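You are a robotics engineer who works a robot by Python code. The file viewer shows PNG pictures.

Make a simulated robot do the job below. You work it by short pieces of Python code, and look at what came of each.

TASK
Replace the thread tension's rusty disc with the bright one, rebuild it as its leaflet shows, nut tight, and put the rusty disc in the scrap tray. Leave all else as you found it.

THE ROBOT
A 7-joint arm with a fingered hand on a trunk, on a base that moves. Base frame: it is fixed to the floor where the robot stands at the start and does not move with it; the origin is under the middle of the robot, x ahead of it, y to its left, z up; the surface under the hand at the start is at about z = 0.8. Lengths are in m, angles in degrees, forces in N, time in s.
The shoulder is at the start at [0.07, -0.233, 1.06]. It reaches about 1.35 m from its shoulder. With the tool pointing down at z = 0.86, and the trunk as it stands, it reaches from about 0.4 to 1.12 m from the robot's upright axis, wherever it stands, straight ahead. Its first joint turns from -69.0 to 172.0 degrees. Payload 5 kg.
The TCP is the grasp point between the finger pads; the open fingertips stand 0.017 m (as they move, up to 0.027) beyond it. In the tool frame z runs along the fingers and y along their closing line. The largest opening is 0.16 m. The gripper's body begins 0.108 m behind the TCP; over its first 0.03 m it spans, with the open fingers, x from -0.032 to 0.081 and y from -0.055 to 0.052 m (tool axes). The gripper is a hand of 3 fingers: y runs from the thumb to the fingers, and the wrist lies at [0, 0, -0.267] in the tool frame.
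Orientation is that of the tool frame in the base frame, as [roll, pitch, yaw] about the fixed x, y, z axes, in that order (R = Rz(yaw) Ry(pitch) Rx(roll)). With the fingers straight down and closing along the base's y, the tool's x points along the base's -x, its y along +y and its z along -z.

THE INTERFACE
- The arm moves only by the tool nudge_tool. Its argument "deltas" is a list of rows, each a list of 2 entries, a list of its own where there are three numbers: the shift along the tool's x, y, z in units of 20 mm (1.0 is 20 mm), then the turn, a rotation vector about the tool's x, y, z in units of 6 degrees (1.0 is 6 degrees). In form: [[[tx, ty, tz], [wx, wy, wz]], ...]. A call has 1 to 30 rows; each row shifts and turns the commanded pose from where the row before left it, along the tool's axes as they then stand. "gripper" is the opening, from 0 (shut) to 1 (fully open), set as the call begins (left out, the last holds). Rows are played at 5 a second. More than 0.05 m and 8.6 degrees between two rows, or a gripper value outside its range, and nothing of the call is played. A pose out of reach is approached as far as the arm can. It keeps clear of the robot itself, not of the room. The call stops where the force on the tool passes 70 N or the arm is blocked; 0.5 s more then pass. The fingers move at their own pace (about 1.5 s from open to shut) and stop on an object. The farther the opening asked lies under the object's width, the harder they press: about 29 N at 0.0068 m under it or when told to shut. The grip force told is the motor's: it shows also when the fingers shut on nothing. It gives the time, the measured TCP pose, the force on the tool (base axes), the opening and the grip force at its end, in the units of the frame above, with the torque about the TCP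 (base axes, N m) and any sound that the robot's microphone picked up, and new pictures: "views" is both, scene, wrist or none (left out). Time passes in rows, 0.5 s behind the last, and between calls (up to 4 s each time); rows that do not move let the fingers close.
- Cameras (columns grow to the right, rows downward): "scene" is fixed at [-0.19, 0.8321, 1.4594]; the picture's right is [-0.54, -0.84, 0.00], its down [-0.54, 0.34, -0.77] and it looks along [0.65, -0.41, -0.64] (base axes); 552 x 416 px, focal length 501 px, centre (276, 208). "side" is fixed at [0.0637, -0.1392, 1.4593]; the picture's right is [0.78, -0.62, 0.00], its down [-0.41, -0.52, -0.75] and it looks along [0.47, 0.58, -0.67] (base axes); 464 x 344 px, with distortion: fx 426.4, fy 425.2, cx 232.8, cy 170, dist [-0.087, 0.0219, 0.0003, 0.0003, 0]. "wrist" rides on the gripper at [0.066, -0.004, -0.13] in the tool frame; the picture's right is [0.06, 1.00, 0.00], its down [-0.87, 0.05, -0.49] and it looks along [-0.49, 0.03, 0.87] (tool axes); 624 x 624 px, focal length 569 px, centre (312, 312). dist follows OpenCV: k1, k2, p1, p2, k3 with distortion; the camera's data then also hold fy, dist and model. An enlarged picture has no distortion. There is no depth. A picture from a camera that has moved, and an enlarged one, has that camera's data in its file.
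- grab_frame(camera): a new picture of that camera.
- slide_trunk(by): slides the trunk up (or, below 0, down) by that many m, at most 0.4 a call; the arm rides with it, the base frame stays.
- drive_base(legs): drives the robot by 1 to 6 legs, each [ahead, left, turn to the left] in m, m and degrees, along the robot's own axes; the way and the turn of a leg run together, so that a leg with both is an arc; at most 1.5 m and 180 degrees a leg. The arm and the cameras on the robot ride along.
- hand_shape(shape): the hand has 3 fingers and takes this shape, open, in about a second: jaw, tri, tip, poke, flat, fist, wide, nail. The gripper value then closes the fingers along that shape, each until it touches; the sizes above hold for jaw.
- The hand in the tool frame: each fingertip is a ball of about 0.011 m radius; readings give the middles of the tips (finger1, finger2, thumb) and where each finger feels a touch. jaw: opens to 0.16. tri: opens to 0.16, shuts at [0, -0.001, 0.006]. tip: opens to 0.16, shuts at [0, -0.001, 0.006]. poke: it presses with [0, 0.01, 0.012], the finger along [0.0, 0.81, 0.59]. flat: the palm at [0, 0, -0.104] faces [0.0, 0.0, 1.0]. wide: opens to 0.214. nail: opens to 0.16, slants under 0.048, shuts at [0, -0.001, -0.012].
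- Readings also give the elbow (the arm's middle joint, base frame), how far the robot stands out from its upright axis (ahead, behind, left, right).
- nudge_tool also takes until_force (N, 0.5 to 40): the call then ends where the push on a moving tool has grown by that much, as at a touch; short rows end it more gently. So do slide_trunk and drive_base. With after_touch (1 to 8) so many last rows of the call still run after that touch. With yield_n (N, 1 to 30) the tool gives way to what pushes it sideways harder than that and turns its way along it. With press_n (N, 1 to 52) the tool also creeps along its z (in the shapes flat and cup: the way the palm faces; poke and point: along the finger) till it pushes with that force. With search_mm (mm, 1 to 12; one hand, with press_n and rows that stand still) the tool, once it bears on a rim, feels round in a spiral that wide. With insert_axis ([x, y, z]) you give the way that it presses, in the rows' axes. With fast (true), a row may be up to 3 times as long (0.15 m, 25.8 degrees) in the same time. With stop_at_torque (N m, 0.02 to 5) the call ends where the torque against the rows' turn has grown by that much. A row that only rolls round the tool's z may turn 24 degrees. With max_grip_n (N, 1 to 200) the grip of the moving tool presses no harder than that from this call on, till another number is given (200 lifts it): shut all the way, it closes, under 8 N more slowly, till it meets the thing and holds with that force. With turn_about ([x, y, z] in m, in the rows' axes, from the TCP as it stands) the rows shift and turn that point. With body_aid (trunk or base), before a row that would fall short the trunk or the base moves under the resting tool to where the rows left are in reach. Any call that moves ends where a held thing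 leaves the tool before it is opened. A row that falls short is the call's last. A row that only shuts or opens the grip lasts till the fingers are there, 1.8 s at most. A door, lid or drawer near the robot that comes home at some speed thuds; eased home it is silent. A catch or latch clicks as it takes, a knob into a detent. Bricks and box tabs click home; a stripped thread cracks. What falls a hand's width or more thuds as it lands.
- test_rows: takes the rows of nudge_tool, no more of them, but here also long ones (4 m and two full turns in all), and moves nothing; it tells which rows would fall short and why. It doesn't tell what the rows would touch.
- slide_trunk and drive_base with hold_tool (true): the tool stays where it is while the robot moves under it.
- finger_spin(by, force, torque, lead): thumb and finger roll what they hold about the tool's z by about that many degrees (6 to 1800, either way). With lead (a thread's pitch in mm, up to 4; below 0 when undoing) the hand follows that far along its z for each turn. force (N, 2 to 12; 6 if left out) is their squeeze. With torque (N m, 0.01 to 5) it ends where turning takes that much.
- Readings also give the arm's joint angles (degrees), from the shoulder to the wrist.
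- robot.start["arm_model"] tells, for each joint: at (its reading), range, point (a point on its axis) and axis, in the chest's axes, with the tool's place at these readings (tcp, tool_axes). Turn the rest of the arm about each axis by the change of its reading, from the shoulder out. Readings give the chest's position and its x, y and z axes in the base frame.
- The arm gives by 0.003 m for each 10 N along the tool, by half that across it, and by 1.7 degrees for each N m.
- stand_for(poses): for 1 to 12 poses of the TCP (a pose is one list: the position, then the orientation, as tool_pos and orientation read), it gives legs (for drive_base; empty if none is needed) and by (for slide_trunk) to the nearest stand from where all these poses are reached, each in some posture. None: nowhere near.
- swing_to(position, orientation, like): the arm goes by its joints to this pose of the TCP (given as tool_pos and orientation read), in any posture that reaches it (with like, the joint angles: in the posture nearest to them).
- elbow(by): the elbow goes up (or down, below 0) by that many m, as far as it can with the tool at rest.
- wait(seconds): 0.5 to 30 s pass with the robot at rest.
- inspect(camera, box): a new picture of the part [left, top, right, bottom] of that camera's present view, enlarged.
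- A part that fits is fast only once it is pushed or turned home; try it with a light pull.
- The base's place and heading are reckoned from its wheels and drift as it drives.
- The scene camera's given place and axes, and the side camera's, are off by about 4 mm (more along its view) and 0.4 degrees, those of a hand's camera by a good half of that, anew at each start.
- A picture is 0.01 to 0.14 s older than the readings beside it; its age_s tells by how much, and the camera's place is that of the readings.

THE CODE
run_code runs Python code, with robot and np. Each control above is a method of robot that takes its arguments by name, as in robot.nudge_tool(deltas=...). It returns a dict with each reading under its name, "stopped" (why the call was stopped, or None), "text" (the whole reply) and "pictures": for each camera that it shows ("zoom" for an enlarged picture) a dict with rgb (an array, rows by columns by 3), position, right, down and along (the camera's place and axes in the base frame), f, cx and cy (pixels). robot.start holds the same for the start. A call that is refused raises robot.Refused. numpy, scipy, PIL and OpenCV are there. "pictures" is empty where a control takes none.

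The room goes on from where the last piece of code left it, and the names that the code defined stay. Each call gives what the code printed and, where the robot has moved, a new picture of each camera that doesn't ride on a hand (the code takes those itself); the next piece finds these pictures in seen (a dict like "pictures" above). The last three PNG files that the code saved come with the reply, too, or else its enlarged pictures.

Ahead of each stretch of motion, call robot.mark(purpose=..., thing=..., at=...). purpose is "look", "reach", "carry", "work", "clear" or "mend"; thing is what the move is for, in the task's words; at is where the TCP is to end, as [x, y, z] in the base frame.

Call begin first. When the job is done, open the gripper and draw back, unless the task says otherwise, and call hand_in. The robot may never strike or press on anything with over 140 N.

Request:
begin()

```text
The code runs in /workdir/runs/start0.
clock: 0.0
tool_pos: [0.4276, 0.4033, 0.9809]
orientation: [-180.0, 0.0, -180.0]
ft_force: [-0.3, 1.1, -0.3]
wrist_torque: [-0.01, 0.01, 0.02]
finger_gap: 0.1601
gripper_force: 0.1
shape: jaw
fingertips: [[0.0154, 0.0907, 0.0068], [-0.015, 0.0903, 0.0074], [-0.0003, -0.0923, 0.0053]]
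joint angles: [123.3, -18.0, -83.0, 93.1, -83.7, 31.0, 114.8]
elbow: [0.5064, -0.0244, 1.3524]
trunk travel left (down, up): [-0.45, 0.49]
robot x, y, heading: [0.0012, 0.0021, 0.1]
stands out: [0.607, 0.28, 0.506, 0.32]
chest position: [0.0046, 0.0004, 1.0599]
chest axes: [[1.0, 0.0, -0.0036], [0.0, 1.0, -0.0004], [0.0036, 0.0004, 1.0]]
at 0 s; pictures: scene, side
```

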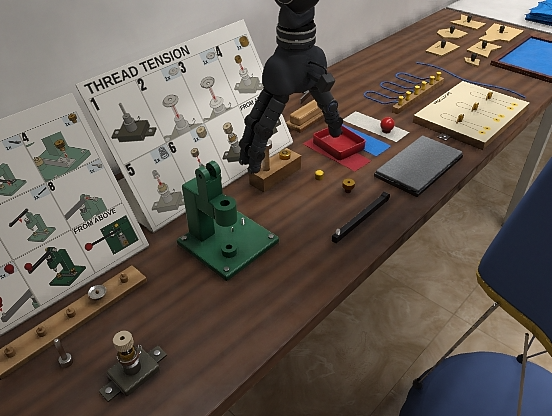

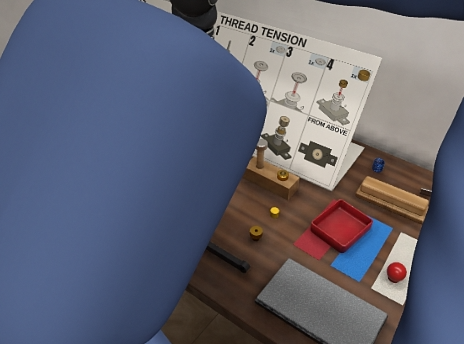

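```python
from PIL import Image
import os
print(os.getcwd())
print(robot.start.keys())
print(robot.start['arm_model'])
for k,p in robot.start['pictures'].items():
    print(k,{a:b for a,b in p.items() if a!='rgb'})
def save(p,n): Image.fromarray(np.asarray(p['rgb']).astype(np.uint8)).save(n)
r=robot.inspect(camera='scene',box=[70,10,300,240]); save(r['pictures']['zoom'],'a.png')
print({a:b for a,b in r['pictures']['zoom'].items() if a!='rgb'}, r['pictures']['zoom']['rgb'].shape)
r=robot.inspect(camera='scene',box=[80,310,180,410]); save(r['pictures']['zoom'],'b.png')
r=robot.inspect(camera='scene',box=[0,250,160,390]); save(r['pictures']['zoom'],'c.png')
```

```text
/workdir/runs/start0
dict_keys(['stopped', 'text', 'clock', 'tool_pos', 'orientation', 'ft_force', 'wrist_torque', 'finger_gap', 'gripper_force', 'shape', 'fingertips', 'joint angles', 'elbow', 'trunk travel left (down, up)', 'robot x, y, heading', 'stands out', 'chest position', 'chest axes', 'pictures', 'arm_model'])
{'at': [123.29, -18.03, -83.02, 93.06, -83.7, 31.04, 114.8], 'range': [[-66.0, 170.0], [-23.0, 147.0], [-147.0, 147.0], [2.0, 144.0], [-84.0, 84.0], [-115.0, 115.0], [-172.0, 172.0]], 'point': [[0.0662, -0.1457, 0.0007], [0.0662, -0.2336, 0.0007], [0.1998, -0.1815, 0.0891], [0.4993, -0.0243, 0.2929], [0.3737, 0.382, 0.2719], [0.4183, 0.4025, 0.1914], [0.4186, 0.4025, 0.1364]], 'axis': [[0.0, -1.0, -0.0004], [0.5518, 0.0003, -0.834], [0.793, 0.3093, 0.5249], [-0.5164, -0.1158, 0.8485], [0.7746, 0.3592, 0.5205], [-0.4195, 0.9077, -0.002], [0.006, 0.0006, -1.0]], 'slides': [False, False, False, False, False, False, False], 'tcp': [0.4199, 0.4026, -0.0753], 'tool_axes': [[-1.0, -0.0001, -0.006], [-0.0001, 1.0, 0.0006], [0.006, 0.0006, -1.0]]}
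scene {'position': array([-0.19  ,  0.8321,  1.4594]), 'right': array([-0.5369, -0.8436,  0.    ]), 'down': array([-0.5416,  0.3447, -0.7667]), 'along': array([ 0.6468, -0.4117, -0.642 ]), 'f': 501.0, 'cx': 276.0, 'cy': 208.0, 'age_s': 0.038}
wrist {'position': array([0.3603, 0.4001, 1.1094]), 'right': array([-6.150e-02,  9.981e-01,  2.000e-04]), 'down': array([0.8704, 0.0536, 0.4894]), 'along': array([ 0.4885,  0.0303, -0.872 ]), 'f': 569.3, 'cx': 312.0, 'cy': 312.0, 'age_s': 0.025}
side {'position': array([ 0.0637, -0.1392,  1.4593]), 'right': array([ 0.7819, -0.6234,  0.    ]), 'down': array([-0.4148, -0.5203, -0.7465]), 'along': array([ 0.4654,  0.5837, -0.6654]), 'f': 426.4, 'cx': 232.8, 'cy': 170.0, 'fy': 425.2, 'dist': array([-0.087 ,  0.0219,  0.0003,  0.0003,  0.    ]), 'model': 'radial', 'age_s': 0.031}
{'position': array([-0.19  ,  0.8321,  1.4594]), 'right': array([-0.5369, -0.8436,  0.    ]), 'down': array([-0.5416,  0.3447, -0.7667]), 'along': array([ 0.6468, -0.4117, -0.642 ]), 'f': 906.2, 'cx': 440.6, 'cy': 358.1, 'age_s': 0.038} (416, 552, 3)
at 0 s; pictures: a.png, b.png, c.png
```

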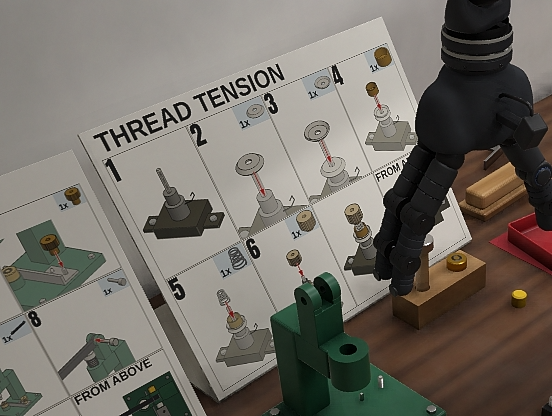

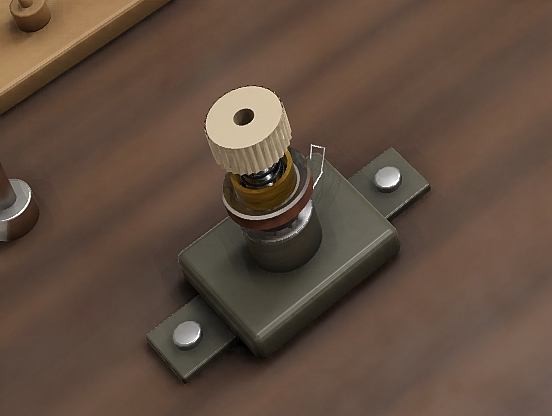

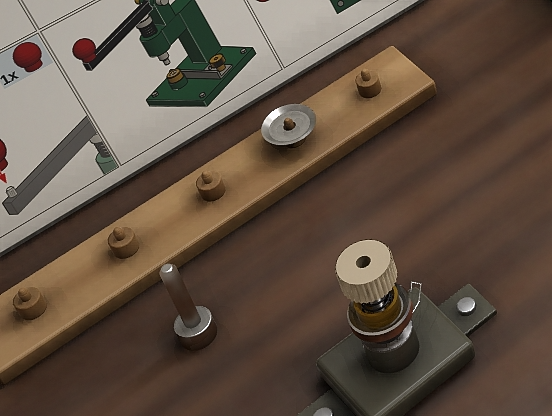

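```python
def zoom(cam,box,n,scale=2):
    r=robot.inspect(camera=cam,box=box); p=r['pictures']['zoom']
    im=Image.fromarray(np.asarray(p['rgb']).astype(np.uint8))
    if scale!=1: im=im.resize((int(im.width*scale),int(im.height*scale)),Image.LANCZOS)
    im.save(n); return p
zoom('scene',[135,40,235,140],'a.png')
zoom('scene',[125,130,255,225],'b.png')
zoom('side',[215,20,385,190],'c.png')
```

```text
at 0 s; pictures: a.png, b.png, c.png
```

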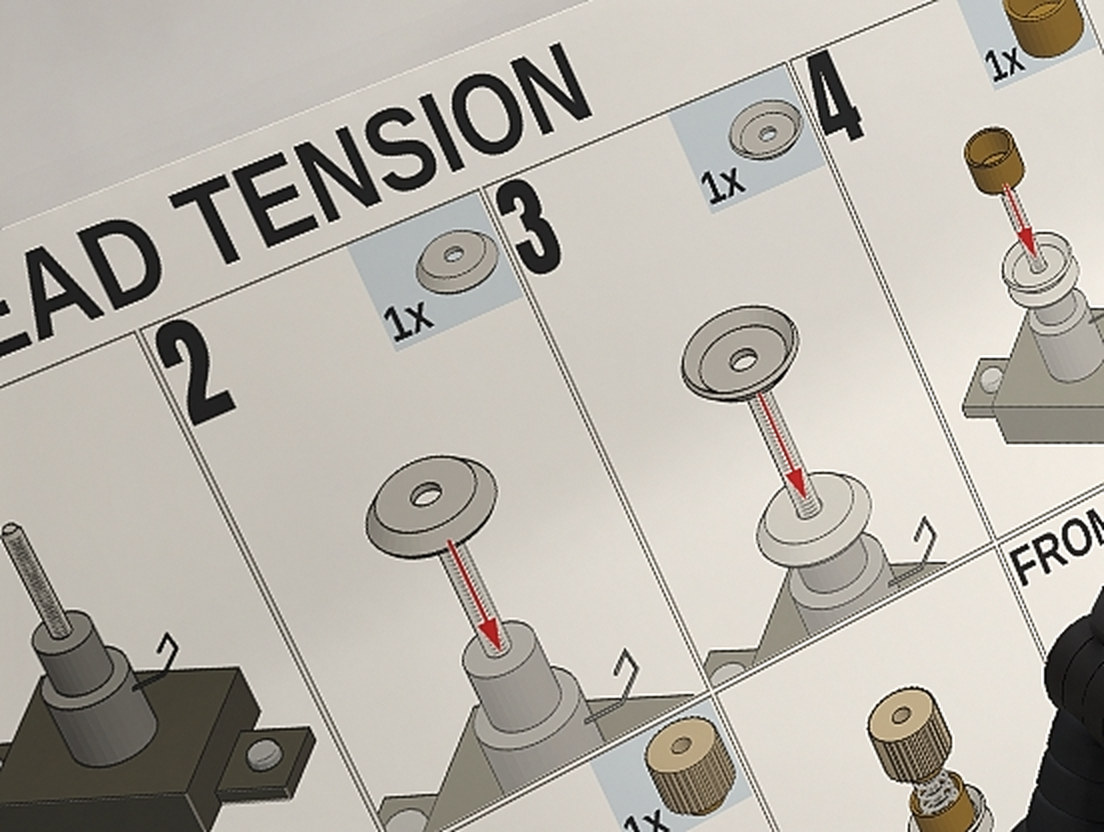

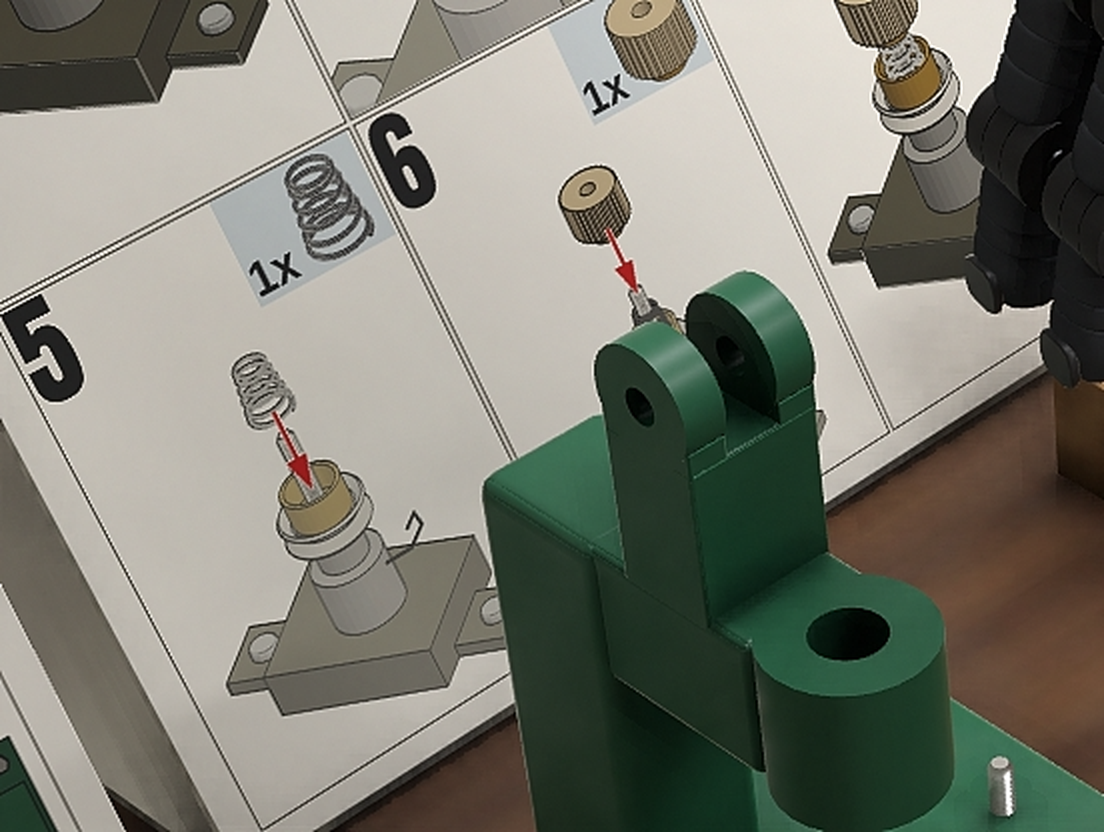

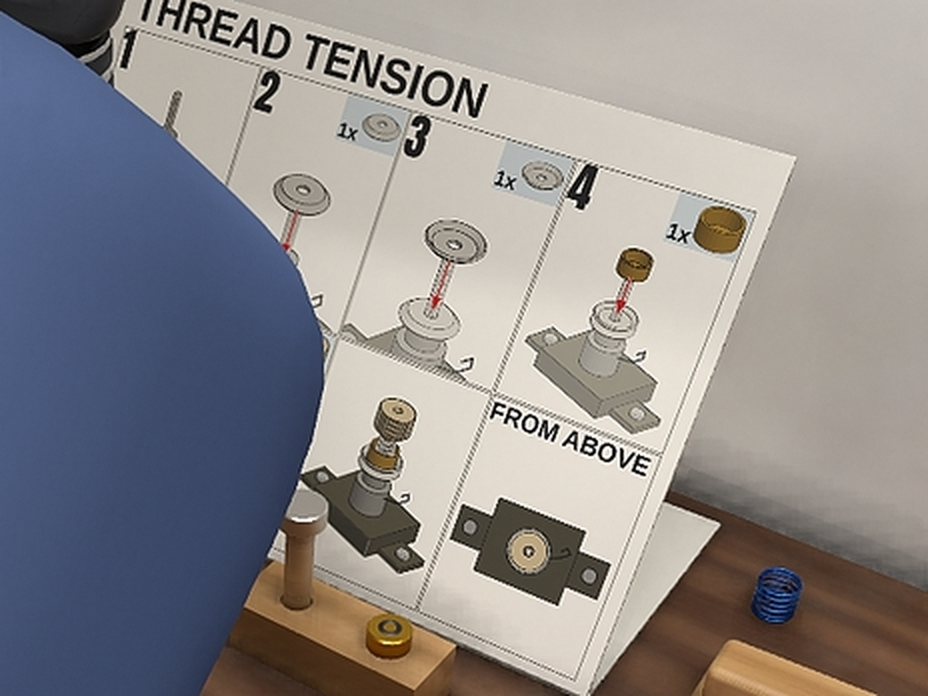

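```python
zoom('scene',[105,325,155,385],'a.png')
zoom('scene',[75,272,120,312],'b.png')
zoom('scene',[35,325,95,380],'c.png')
```

```text
at 0 s; pictures: a.png, b.png, c.png
```

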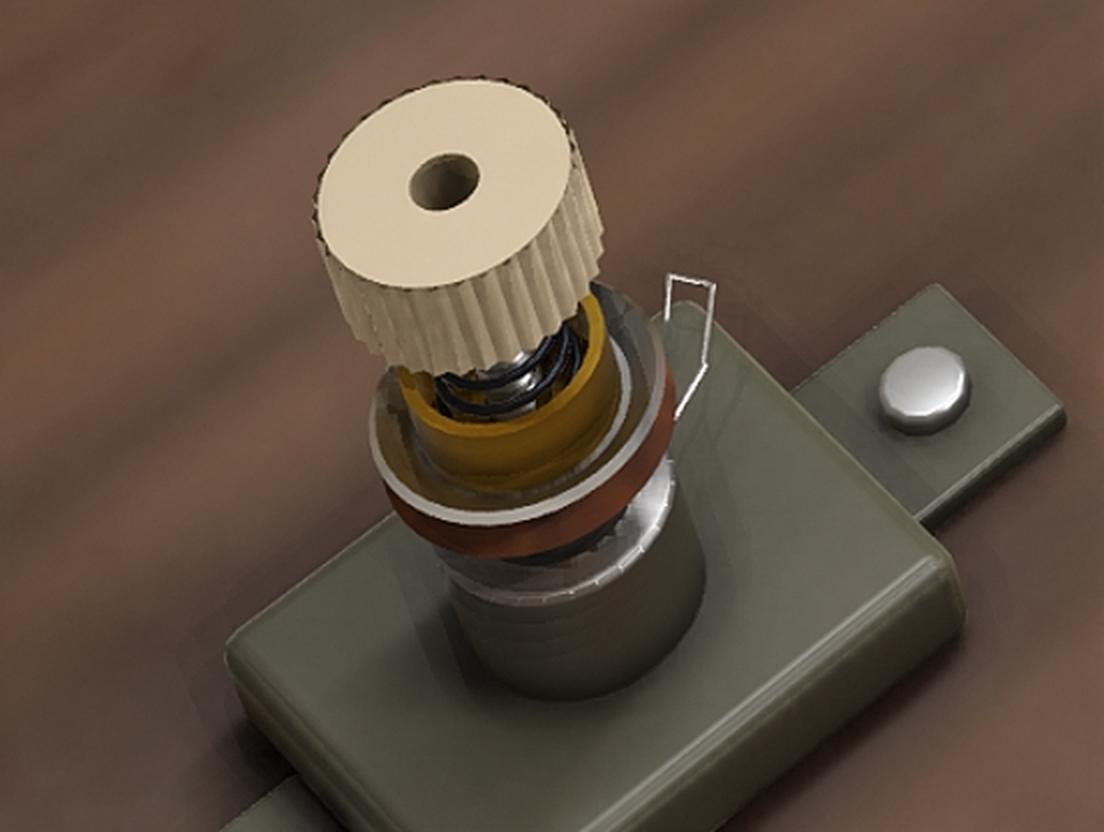

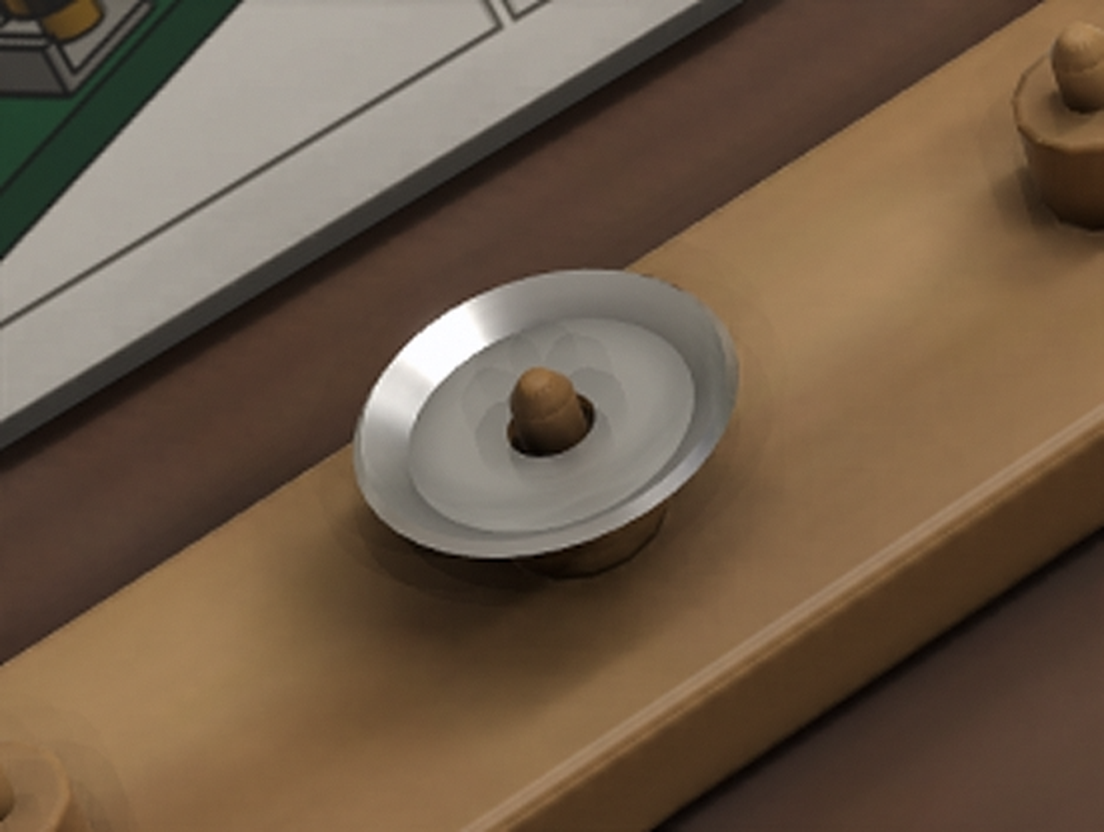

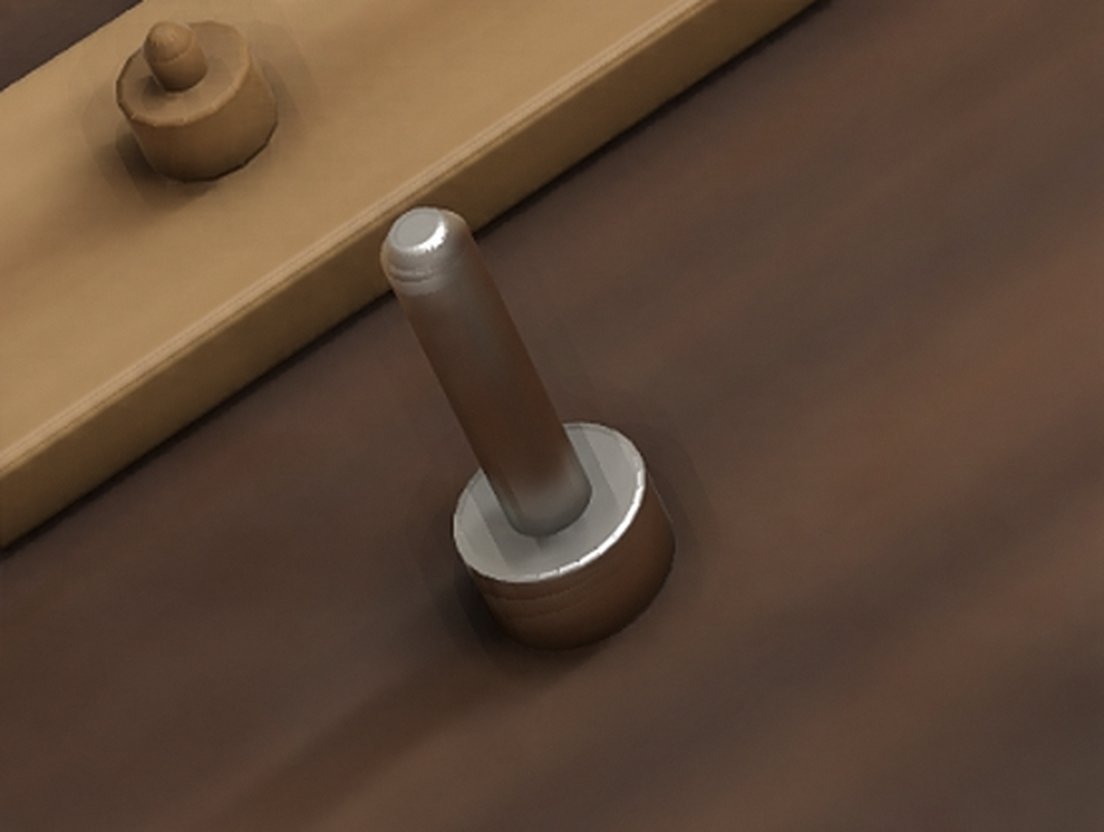

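```python
r=robot.grab_frame(camera='wrist'); save(r['pictures']['wrist'],'a.png')
zoom('scene',[240,80,420,230],'b.png')
zoom('scene',[0,200,280,416],'c.png')
```

```text
at 0 s; pictures: a.png, b.png, c.png
```

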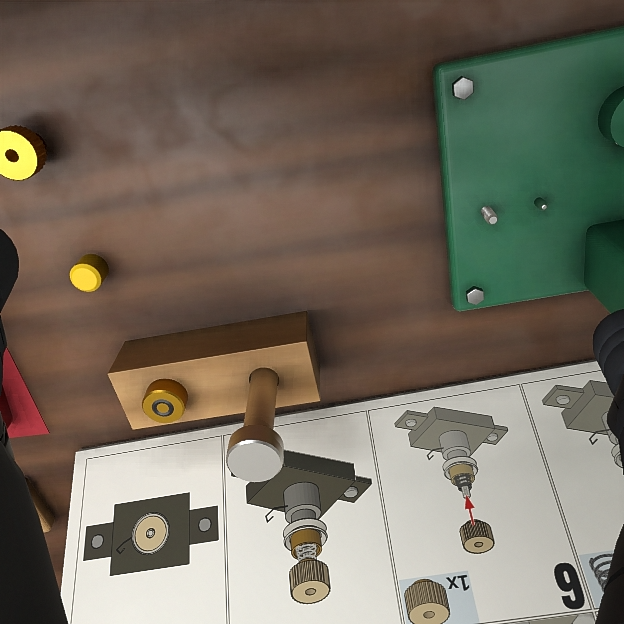

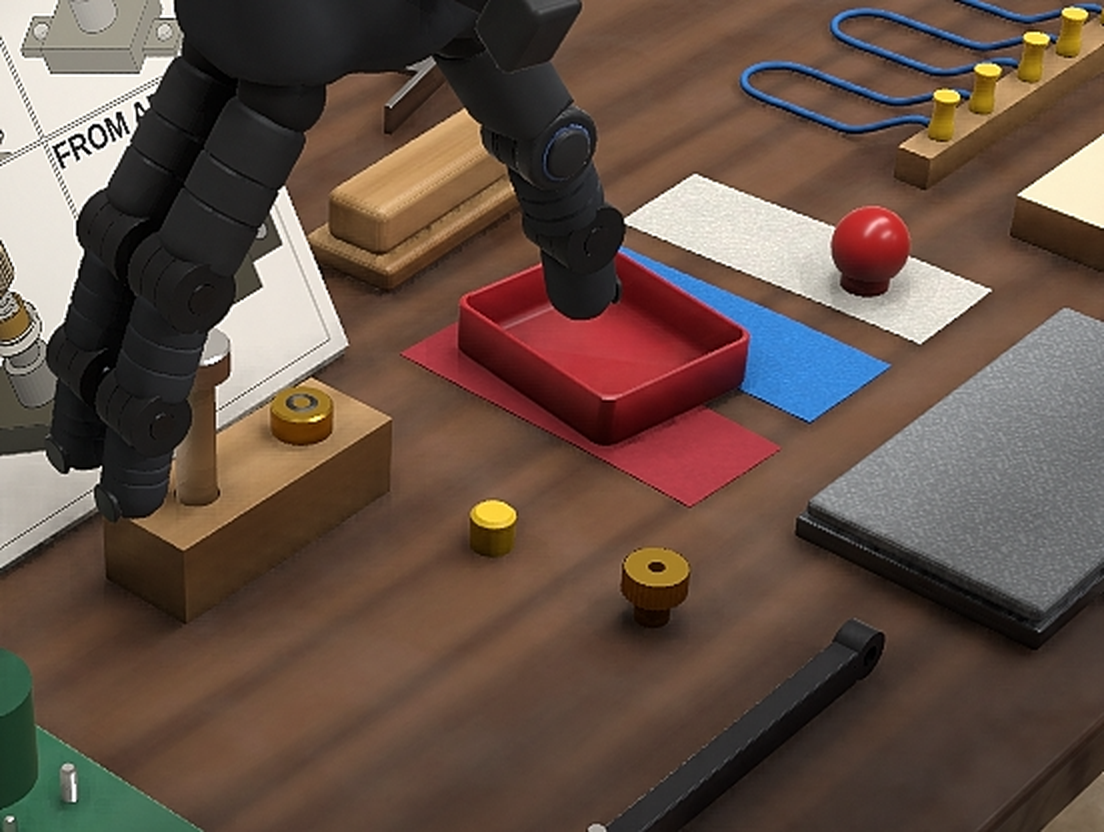

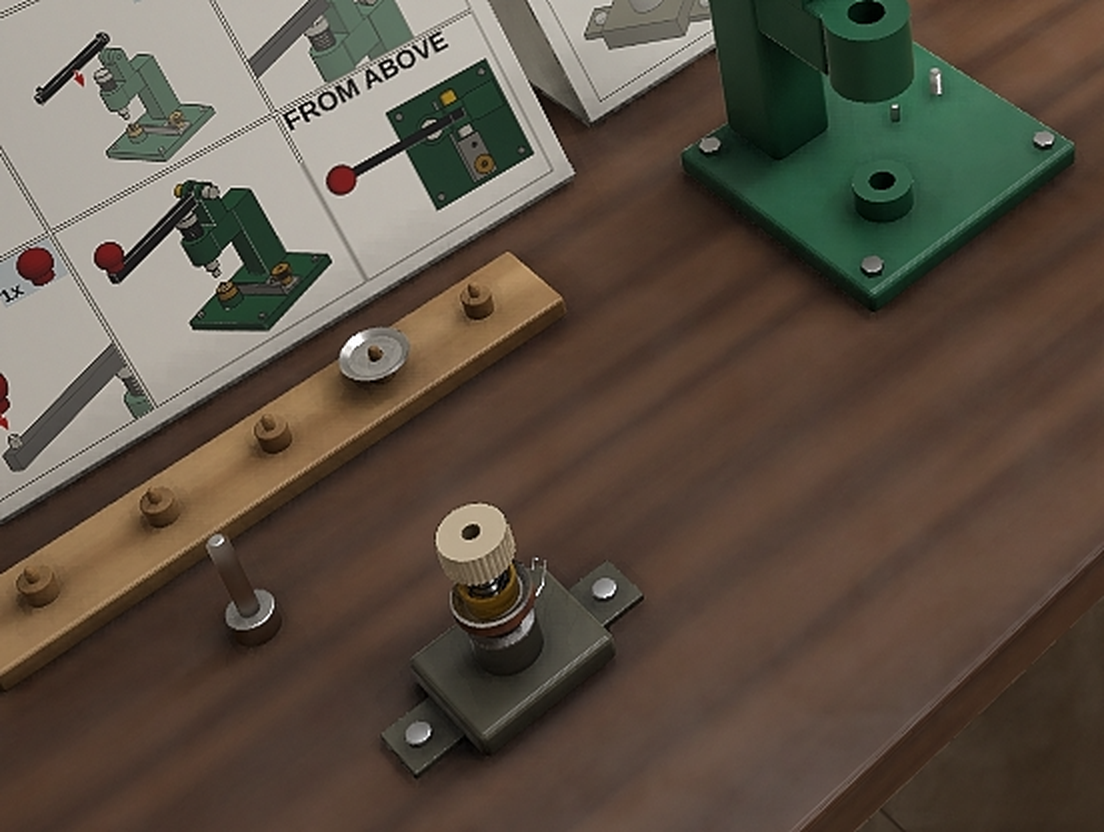

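```python
import cv2
from scipy.spatial.transform import Rotation as Rot
def ray(p,u,v):
    if 'dist' in p and p.get('dist') is not None:
        K=np.array([[p['f'],0,p['cx']],[0,p.get('fy',p['f']),p['cy']],[0,0,1.]])
        xy=cv2.undistortPoints(np.array([[[u,v]]],float),K,np.array(p['dist']))[0,0]
    else: xy=((u-p['cx'])/p['f'],(v-p['cy'])/p['f'])
    d=np.array(p['along'])+xy[0]*np.array(p['right'])+xy[1]*np.array(p['down'])
    return np.array(p['position']),d/np.linalg.norm(d)
def onz(p,u,v,z):
    o,d=ray(p,u,v); return o+d*(z-o[2])/d[2]
def proj(p,X):
    d=np.atleast_2d(X)-np.array(p['position'])
    z=d@np.array(p['along'])
    return np.stack([p['cx']+p['f']*(d@np.array(p['right']))/z,p['cy']+p['f']*(d@np.array(p['down']))/z],-1).squeeze()
def tri(rays):
    A=np.zeros((3,3));b=np.zeros(3)
    for o,d in rays:
        M=np.eye(3)-np.outer(d,d);A+=M;b+=M@o
    X=np.linalg.solve(A,b)
    return X,[np.linalg.norm(np.cross(X-o,d)) for o,d in rays]
def zoom(cam,box,n=None,scale=2):
    r=robot.inspect(camera=cam,box=[int(round(b)) for b in box]); p=dict(r['pictures']['zoom'])
    im=Image.fromarray(np.asarray(p['rgb']).astype(np.uint8))
    if scale!=1:
        im=im.resize((int(im.width*scale),int(im.height*scale)),Image.LANCZOS)
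        p['f']*=scale;p['cx']*=scale;p['cy']*=scale;p['rgb']=np.asarray(im)
    if n: im.save(n)
    return p
S=robot.start['pictures']['scene'];W0=robot.start['pictures']['wrist'];D=robot.start['pictures']['side']
zs=zoom('scene',[170,170,370,290],'a.png')
zw=zoom('wrist',[0,20,520,540],'b.png',scale=1.5)
zd=zoom('side',[230,160,370,265],'c.png')
```

```text
at 0 s; pictures: a.png, b.png, c.png
```

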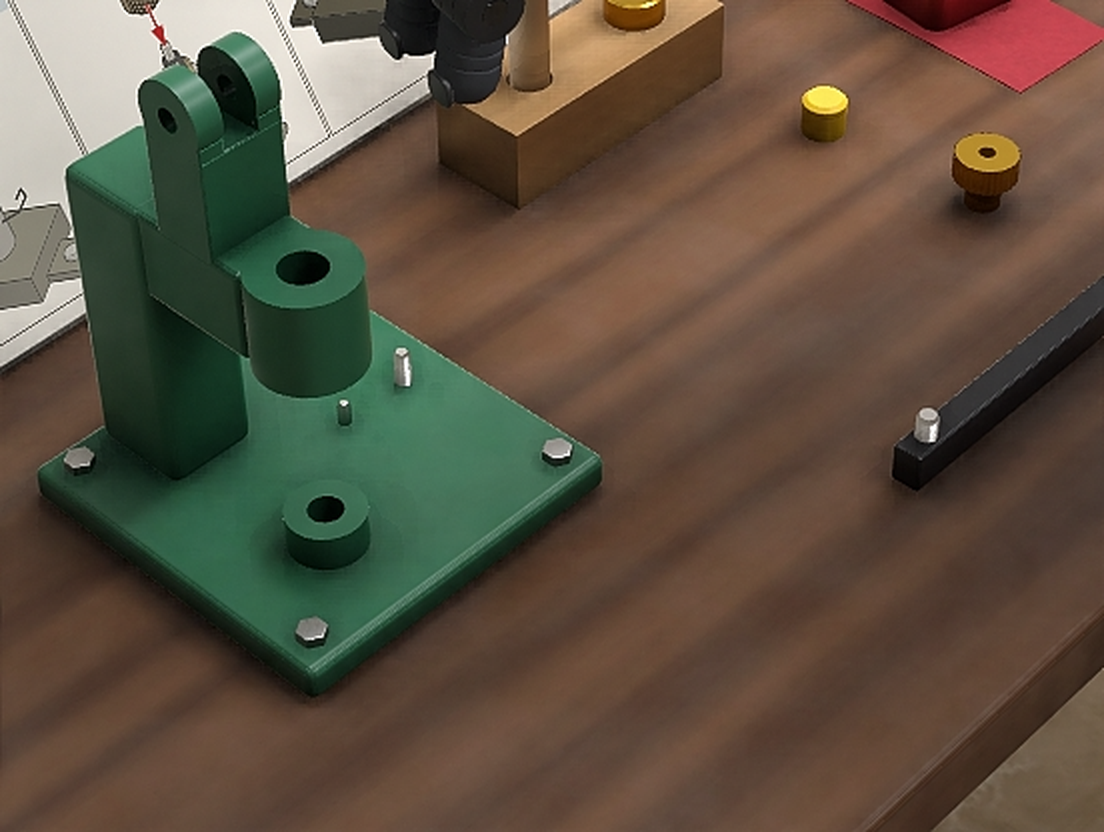

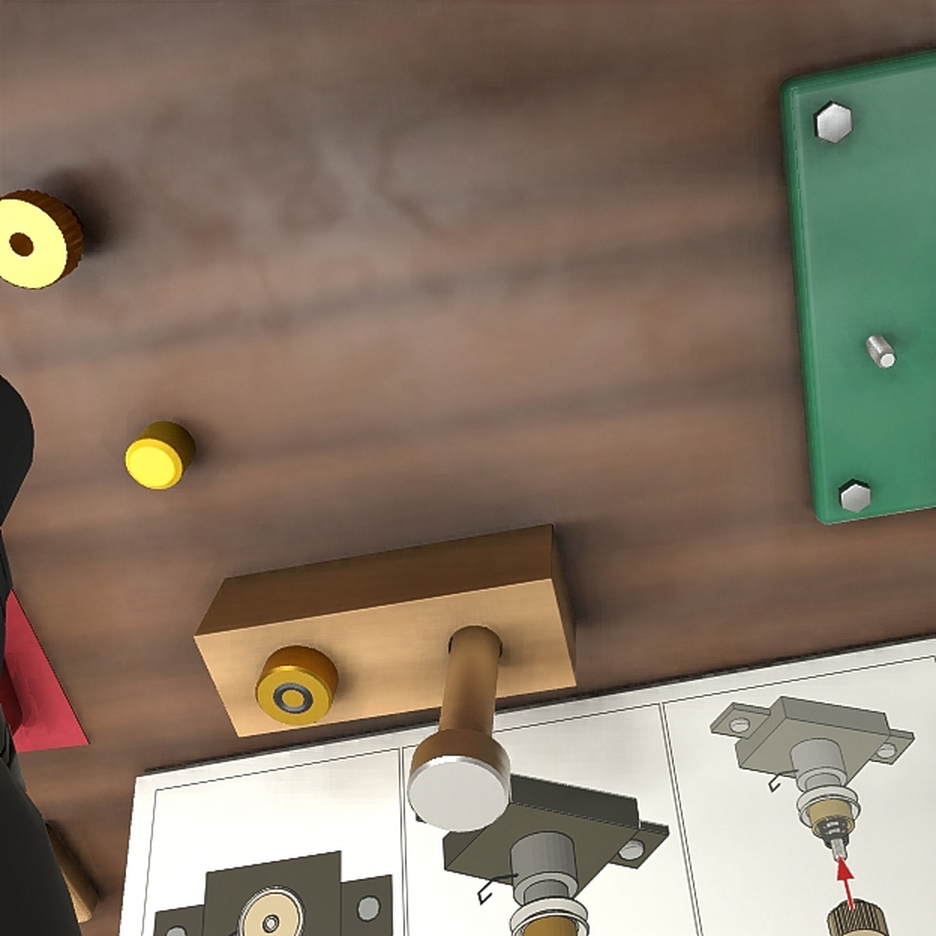

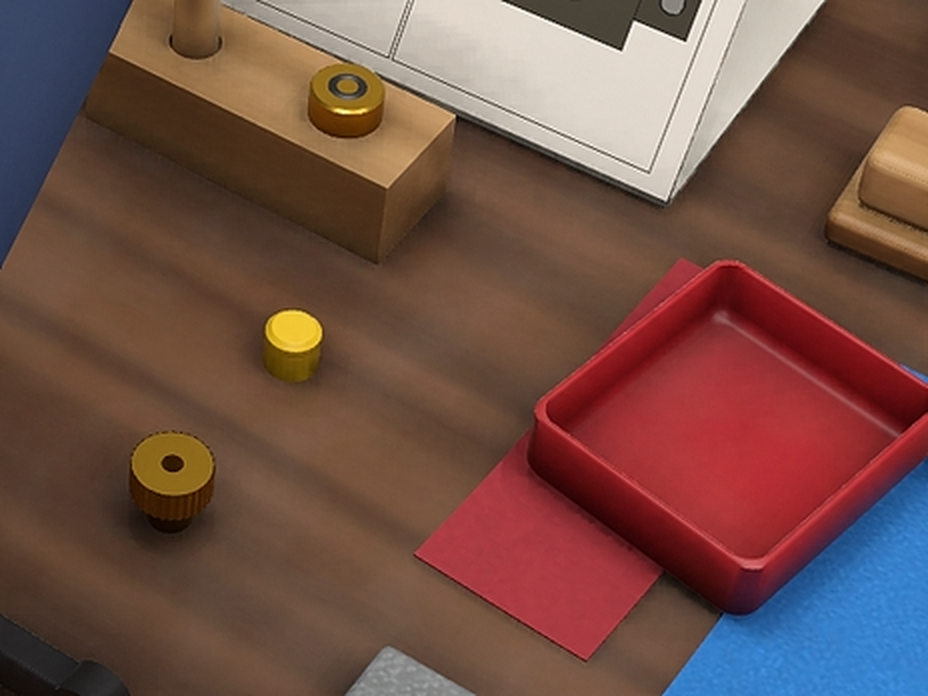

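```python
pts={'brassnut':[(zs,987,152),(zw,21.5,244),(zd,172.5,463)],
'cap':[(zs,824.5,98),(zw,153.5,462),(zd,294,326)],
'bolt':[(zs,557,448),(zw,834,120.5)],
'pin':[(zs,401.5,352),(zw,888,359)],
'blockbot':[(zs,518,207),(zw,553,524)],
'blocktop':[(zs,516,134),(zw,551,578)],
'blockbot2':[(zs,722,75),(zw,226,578),(zd,378,262)],
'blocktop2':[(zs,723,3),(zw,194,636),(zd,387,188)],
'paper':[(zs,1022,92),(zd,415,553)]}
for k,v in pts.items():
    X,e=tri([ray(*a) for a in v]); print(k,X.round(4),np.round(e,4))
    if len(v)==3:
        for i,j in((0,1),(0,2),(1,2)):
            X,e=tri([ray(*v[i]),ray(*v[j])]); print('   ',i,j,X.round(4),np.round(e,4))
za=zoom('scene',[85,322,180,408],'a.png')
zr=zoom('scene',[0,255,155,380],'b.png')
ze=zoom('scene',[130,270,330,416],'c.png')
```

```text
brassnut [0.4376 0.2532 0.8236] [0.0027 0.0033 0.0034]
    0 1 [0.4389 0.2534 0.8249] [0.0025 0.0025]
    0 2 [0.4349 0.2521 0.8256] [0.0021 0.0021]
    1 2 [0.4387 0.2544 0.8199] [0.0026 0.0026]
cap [0.5081 0.2772 0.8155] [0.0024 0.0028 0.0027]
    0 1 [0.506  0.2799 0.8204] [0.002 0.002]
    0 2 [0.5062 0.2758 0.8168] [0.0018 0.0018]
    1 2 [0.5098 0.2784 0.8115] [0.0018 0.0018]
bolt [0.394  0.4737 0.8188] [0.0018 0.0018]
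pin [0.4551 0.4988 0.8291] [0.0018 0.0018]
blockbot [0.5287 0.4068 0.8053] [0.0016 0.0016]
blocktop [0.5288 0.4066 0.8399] [0.0013 0.0013]
blockbot2 [0.5594 0.2907 0.8011] [0.0025 0.0033 0.0029]
    0 1 [0.5555 0.2942 0.8079] [0.0021 0.0021]
    0 2 [0.5573 0.2891 0.8022] [0.0018 0.0018]
    1 2 [0.562  0.2922 0.7966] [0.0022 0.0022]
blocktop2 [0.5597 0.2906 0.8358] [0.0024 0.003  0.0036]
    0 1 [0.5555 0.2945 0.8429] [0.0016 0.0016]
    0 2 [0.5577 0.2892 0.8366] [0.0025 0.0025]
    1 2 [0.5617 0.2918 0.8319] [0.0026 0.0026]
paper [0.4809 0.1945 0.8036] [0.0018 0.0018]
at 0 s; pictures: a.png, b.png, c.png
```

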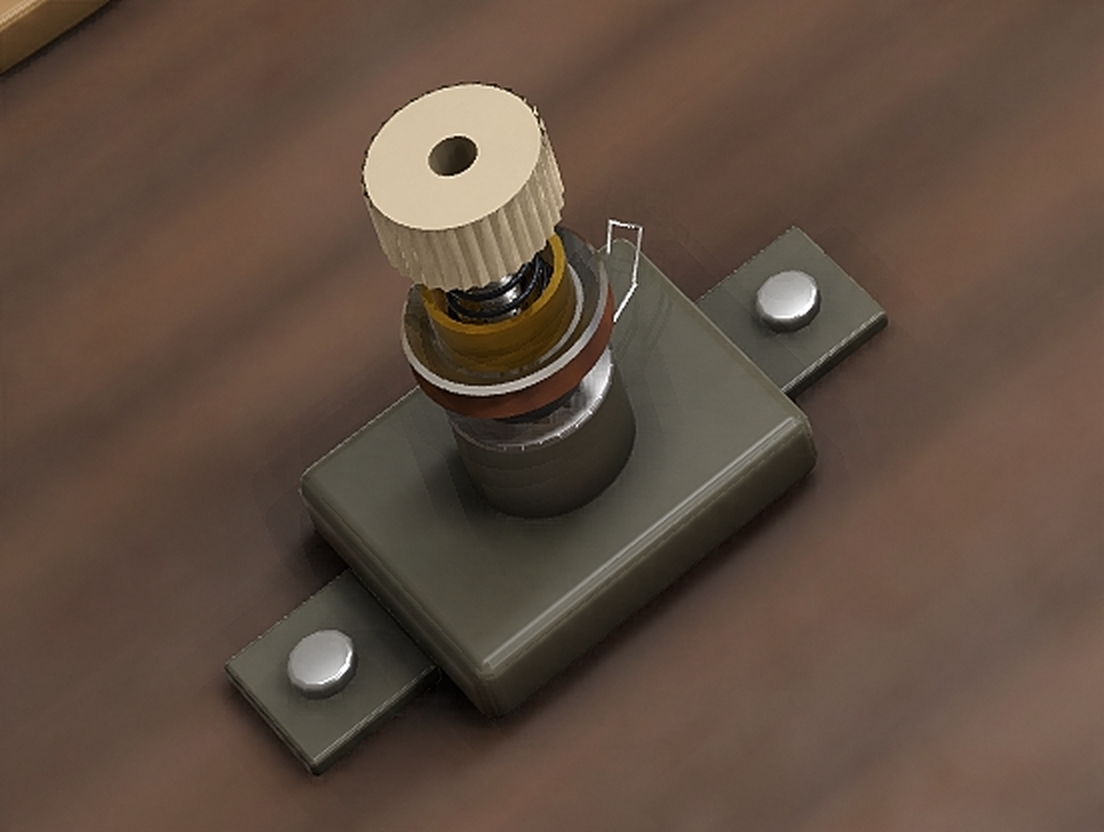

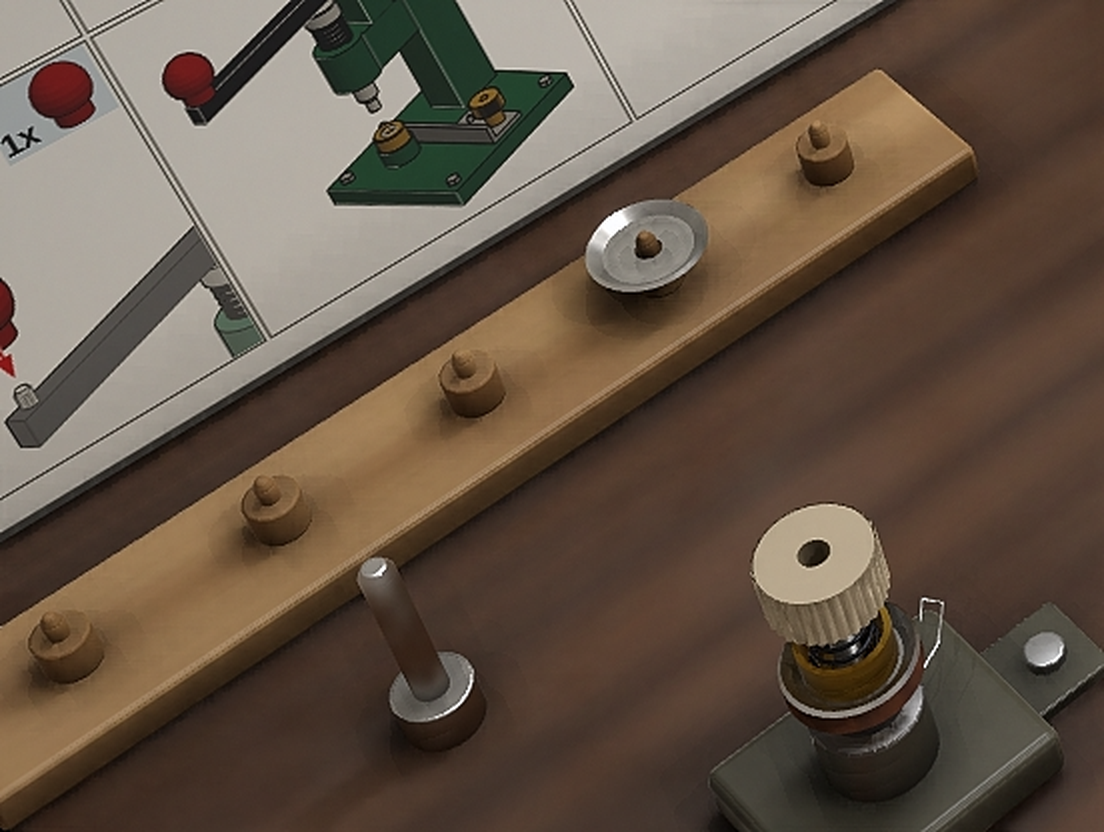

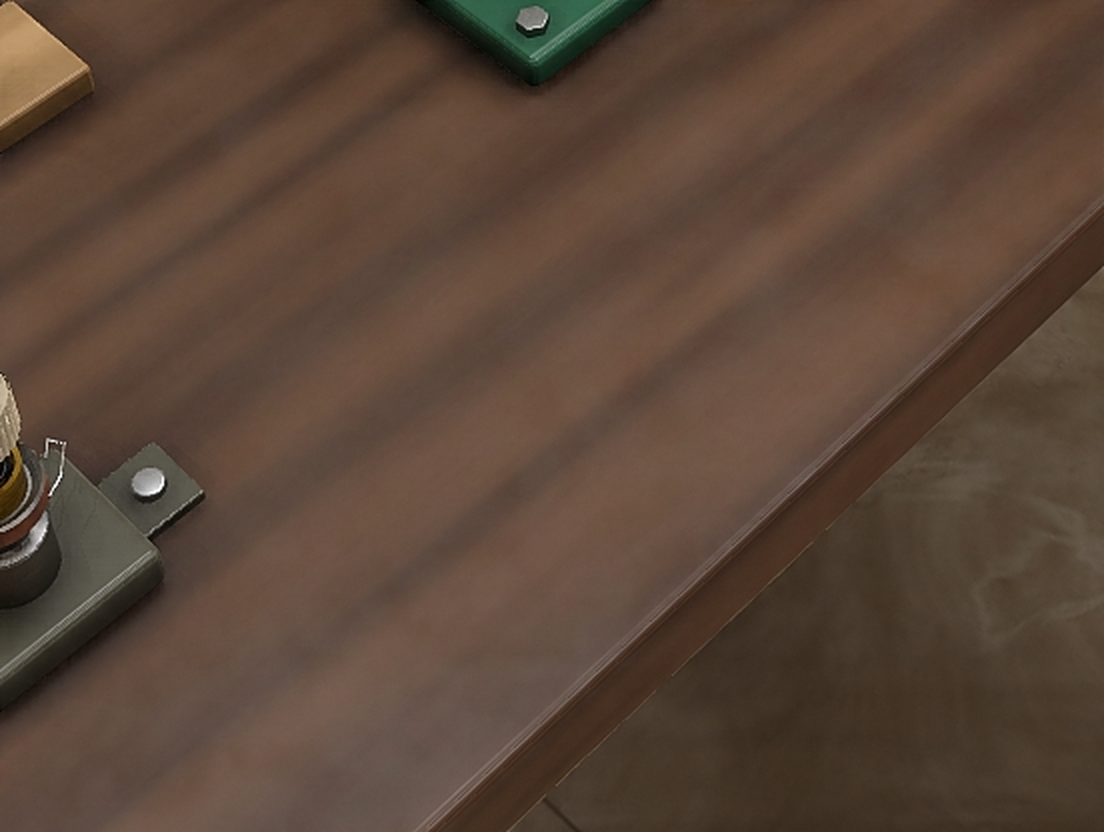

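```python
ZT=0.803
b1=onz(za,322,659,ZT+0.0055);b2=onz(za,788,296,ZT+0.0055)
C=(b1+b2)/2;print(b1,b2,C,np.linalg.norm(b1-b2))
def hgt(p,u,v,xy):
    o,d=ray(p,u,v); X,e=tri([(o,d),(np.array([xy[0],xy[1],0]),np.array([0,0,1.]))]); return X[2].round(4),round(2*e[0],4)
for n,uv in {'nuttop':(452.5,156),'upper rim':(505,309),'lower rim':(513,331),'cuptop':(493,272),'post1':(531,374),'postbase':(550,440)}.items(): print(n,hgt(za,*uv,C))
# rack
print('rack corner',onz(zr,977,177,ZT), hgt(zr,973,151,onz(zr,977,177,ZT)))
zrk=ZT+0.011
for uv in[(828,163),(473,391),(279,518),(70,655)]:
    print(onz(zr,*uv,zrk).round(4))
P1=onz(zr,473,391,zrk); print(hgt(zr,467,372,P1),hgt(zr,460,354,P1))
print('spare',onz(zr,648,250,zrk+0.011))
print('pin',onz(zr,444,711,ZT),hgt(zr,375,568,onz(zr,444,711,ZT)))
e1=onz(ze,420,832,ZT);e2=onz(ze,1104,198,ZT);print(e1,e2)
t=(e1-e2)/np.linalg.norm(e1-e2);n=np.array([t[1],-t[0],0]);print(t,n,np.degrees(np.arctan2(n[1],n[0])),(C-e1)@n,(onz(zr,648,250,zrk+0.011)-e1)@n)
print('leaflet foot',onz(zr,0,541,ZT),onz(zr,895,0,ZT))
print('tray',onz(zd,738,415,ZT+0.022),onz(S,339,140,ZT+0.022))
print('nut dia',np.linalg.norm(onz(za,363,178,0.887)-onz(za,542,134,0.887)))
print('disc dia',np.linalg.norm(onz(zr,585,260,0.826)-onz(zr,709,232,0.826)))
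```

```text
[0.25481869 0.8287301  0.8085    ] [0.27606838 0.74788789 0.8085    ] [0.26544354 0.78830899 0.8085    ] 0.08358834865927424
nuttop (np.float64(0.8883), np.float64(0.0009))
upper rim (np.float64(0.8512), np.float64(0.0006))
lower rim (np.float64(0.8456), np.float64(0.0005))
cuptop (np.float64(0.8603), np.float64(0.0005))
post1 (np.float64(0.8342), np.float64(0.0001))
postbase (np.float64(0.8172), np.float64(0.0003))
rack corner [0.42386607 0.70725943 0.803     ] (np.float64(0.8128), np.float64(0.0006))
[0.4387 0.74   0.814 ]
[0.4139 0.837  0.814 ]
[0.4009 0.885  0.814 ]
[0.3879 0.9331 0.814 ]
(np.float64(0.8209), np.float64(0.0004)) (np.float64(0.8276), np.float64(0.0005))
spare [0.42419488 0.78872068 0.825     ]
pin [0.33728468 0.86689579 0.803     ] (np.float64(0.857), np.float64(0.0003))
[0.14963042 0.7289917  0.803     ] [0.21849777 0.46521656 0.803     ]
[-2.52615740e-01  9.67566684e-01 -4.07246426e-16] [0.96756668 0.25261574 0.        ] 14.63235235768185 0.12704139344132204 0.2807479067706136
leaflet foot [0.43946021 0.94270592 0.803     ] [0.49742577 0.7023941  0.803     ]
tray [0.57783064 0.15958531 0.825     ] [0.5798559  0.16629453 0.825     ]
nut dia 0.024528595137852657
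disc dia 0.029509842731533797
at 0 s; pictures: none, as the robot has not moved
```

```python
from scipy.optimize import least_squares
AM=robot.start['arm_model']
Q0=np.array(AM['at']);PT=np.array(AM['point']);AX=np.array(AM['axis']);AX=AX/np.linalg.norm(AX,axis=1)[:,None];RG=np.array(AM['range'])
TCP0=np.array(AM['tcp']);RT0=Rot.from_matrix(np.array(AM['tool_axes']).T).as_matrix()
def fk(q,chest=np.array(robot.start['chest position']),CA=np.array(robot.start['chest axes']).T):
    R=np.eye(3);t=np.zeros(3);P=[]
    for i in range(7):
        P.append(R@PT[i]+t)
        Ri=Rot.from_rotvec(AX[i]*np.radians(q[i]-Q0[i])).as_matrix()
        t=R@(PT[i]-Ri@PT[i])+t;R=R@Ri
    return chest+CA@(R@TCP0+t),CA@R@RT0,chest+np.array(P)@CA.T
def ik(p,R,q0,chest=np.array(robot.start['chest position']),CA=np.array(robot.start['chest axes']).T,w=1e-4):
    def f(q):
        a,b,_=fk(q,chest,CA)
        return np.r_[(a-p)*10,Rot.from_matrix(b@R.T).as_rotvec()*3,(q-q0)*w]
    s=least_squares(f,np.clip(q0,RG[:,0]+.1,RG[:,1]-.1),bounds=(RG[:,0],RG[:,1]))
    return s.x,np.linalg.norm(s.fun[:6])
def RM(o): return Rot.from_euler('xyz',o,degrees=True).as_matrix()
def EU(R): return Rot.from_matrix(R).as_euler('xyz',degrees=True)
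def Rz(a): return Rot.from_euler('z',a,degrees=True).as_matrix()
def Ry(a): return Rot.from_euler('y',a,degrees=True).as_matrix()
def Rdown(psi): return Rz(psi)@np.diag([-1.,1,-1])
def Rlevel(yaw,tilt,up=True):
    z=np.array([np.cos(np.radians(yaw))*np.cos(np.radians(tilt)),np.sin(np.radians(yaw))*np.cos(np.radians(tilt)),-np.sin(np.radians(tilt))])
    x=np.array([0,0,1.])-z*z[2];x/=np.linalg.norm(x)
    if not up:x=-x
    return np.stack([x,np.cross(z,x),z],1)
print(fk(Q0)[0],fk(Q0)[2].round(3))
stud=np.array([0.2654,0.7883,0.88]);spare=np.array([0.4242,0.7887,0.826]);tray=np.array([0.579,0.163,0.83])
poses={}
for psi in(-120,-75,-30,15,60,105,150):
    poses['stud%d'%psi]=(stud,Rdown(psi)); poses['peg5 %d'%psi]=(np.array([0.388,0.933,0.83]),Rdown(psi))
poses['pick']=(spare,Rlevel(37,9,True));poses['place']=(stud,Rlevel(14.6,4,False));poses['tray']=(tray,Rdown(0))
for k,(p,R) in poses.items():
    q,e=ik(p,R,Q0); print(k,q.round(0),round(e,4),fk(q)[2][3].round(2))
for k in('pick','place','stud60','peg5 60'):
    p,R=poses[k]
    print(k,robot.stand_for(poses=[list(p)+list(EU(R))])['text'])
```

```text
[0.42422892 0.40296988 0.98292732] [[ 0.071 -0.145  1.06 ]
 [ 0.071 -0.233  1.06 ]
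 [ 0.205 -0.181  1.148]
 [ 0.505 -0.024  1.351]
 [ 0.379  0.383  1.33 ]
 [ 0.424  0.403  1.25 ]
 [ 0.424  0.403  1.195]]
stud-120 [ 35. -23. -78. 102. -45. -66. 172.] 3.5246 [0.37 0.02 0.65]
peg5 -120 [ 54. -23. -77.  85. -44. -40. 172.] 3.8325 [0.48 0.02 0.77]
stud-75 [ 93. -23. -82.  89. -60.   2. 172.] 2.8652 [0.57 0.02 1.09]
peg5 -75 [ 89. -23. -87.  82. -49.  -4. 172.] 3.4542 [0.57 0.02 1.05]
stud-30 [121. -23. -92.  94. -40.  19. 164.] 2.5619 [0.5  0.02 1.32]
peg5 -30 [ 97. -23. -91.  83. -45.   3. 140.] 3.4249 [0.57 0.02 1.12]
stud15 [121. -23. -92.  94. -40.  19. 119.] 2.5618 [0.5  0.02 1.32]
peg5 15 [ 97. -23. -91.  83. -45.   3.  95.] 3.4248 [0.57 0.02 1.12]
stud60 [121. -23. -92.  94. -40.  19.  74.] 2.5616 [0.5  0.02 1.32]
peg5 60 [ 97. -23. -91.  83. -45.   3.  50.] 3.4247 [0.57 0.02 1.12]
stud105 [121. -23. -92.  94. -40.  19.  29.] 2.5615 [0.5  0.02 1.32]
peg5 105 [ 97. -23. -91.  83. -45.   3.   5.] 3.4245 [0.57 0.02 1.12]
stud150 [121. -23. -92.  94. -40.  19. -16.] 2.5614 [0.5  0.02 1.32]
peg5 150 [ 97. -23. -91.  83. -45.   3. -40.] 3.4245 [0.57 0.02 1.12]
pick [ 48. -23. -96.  92.  35. -54. 124.] 1.2868 [0.44 0.02 0.72]
place [ 70. -23. -96. 108.   4. -83.  -7.] 2.8105 [0.54 0.02 0.88]
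tray [111.   7. -97. 111. -79.  18. 105.] 0.0 [ 0.6  -0.26  1.26]
pick legs: [[0.0, 0.075, 0.0], [0.0, 0.0, 15.0]]
by: 0.0
place legs: [[-0.3, 0.3, 0.0]]
by: 0.0
stud60 legs: [[0.0, 0.15, 0.0], [0.0, 0.0, 30.0]]
by: 0.0
peg5 60 legs: [[0.0, 0.375, 0.0], [0.0, 0.0, 15.0]]
by: 0.0
at 0 s; pictures: scene, side
```

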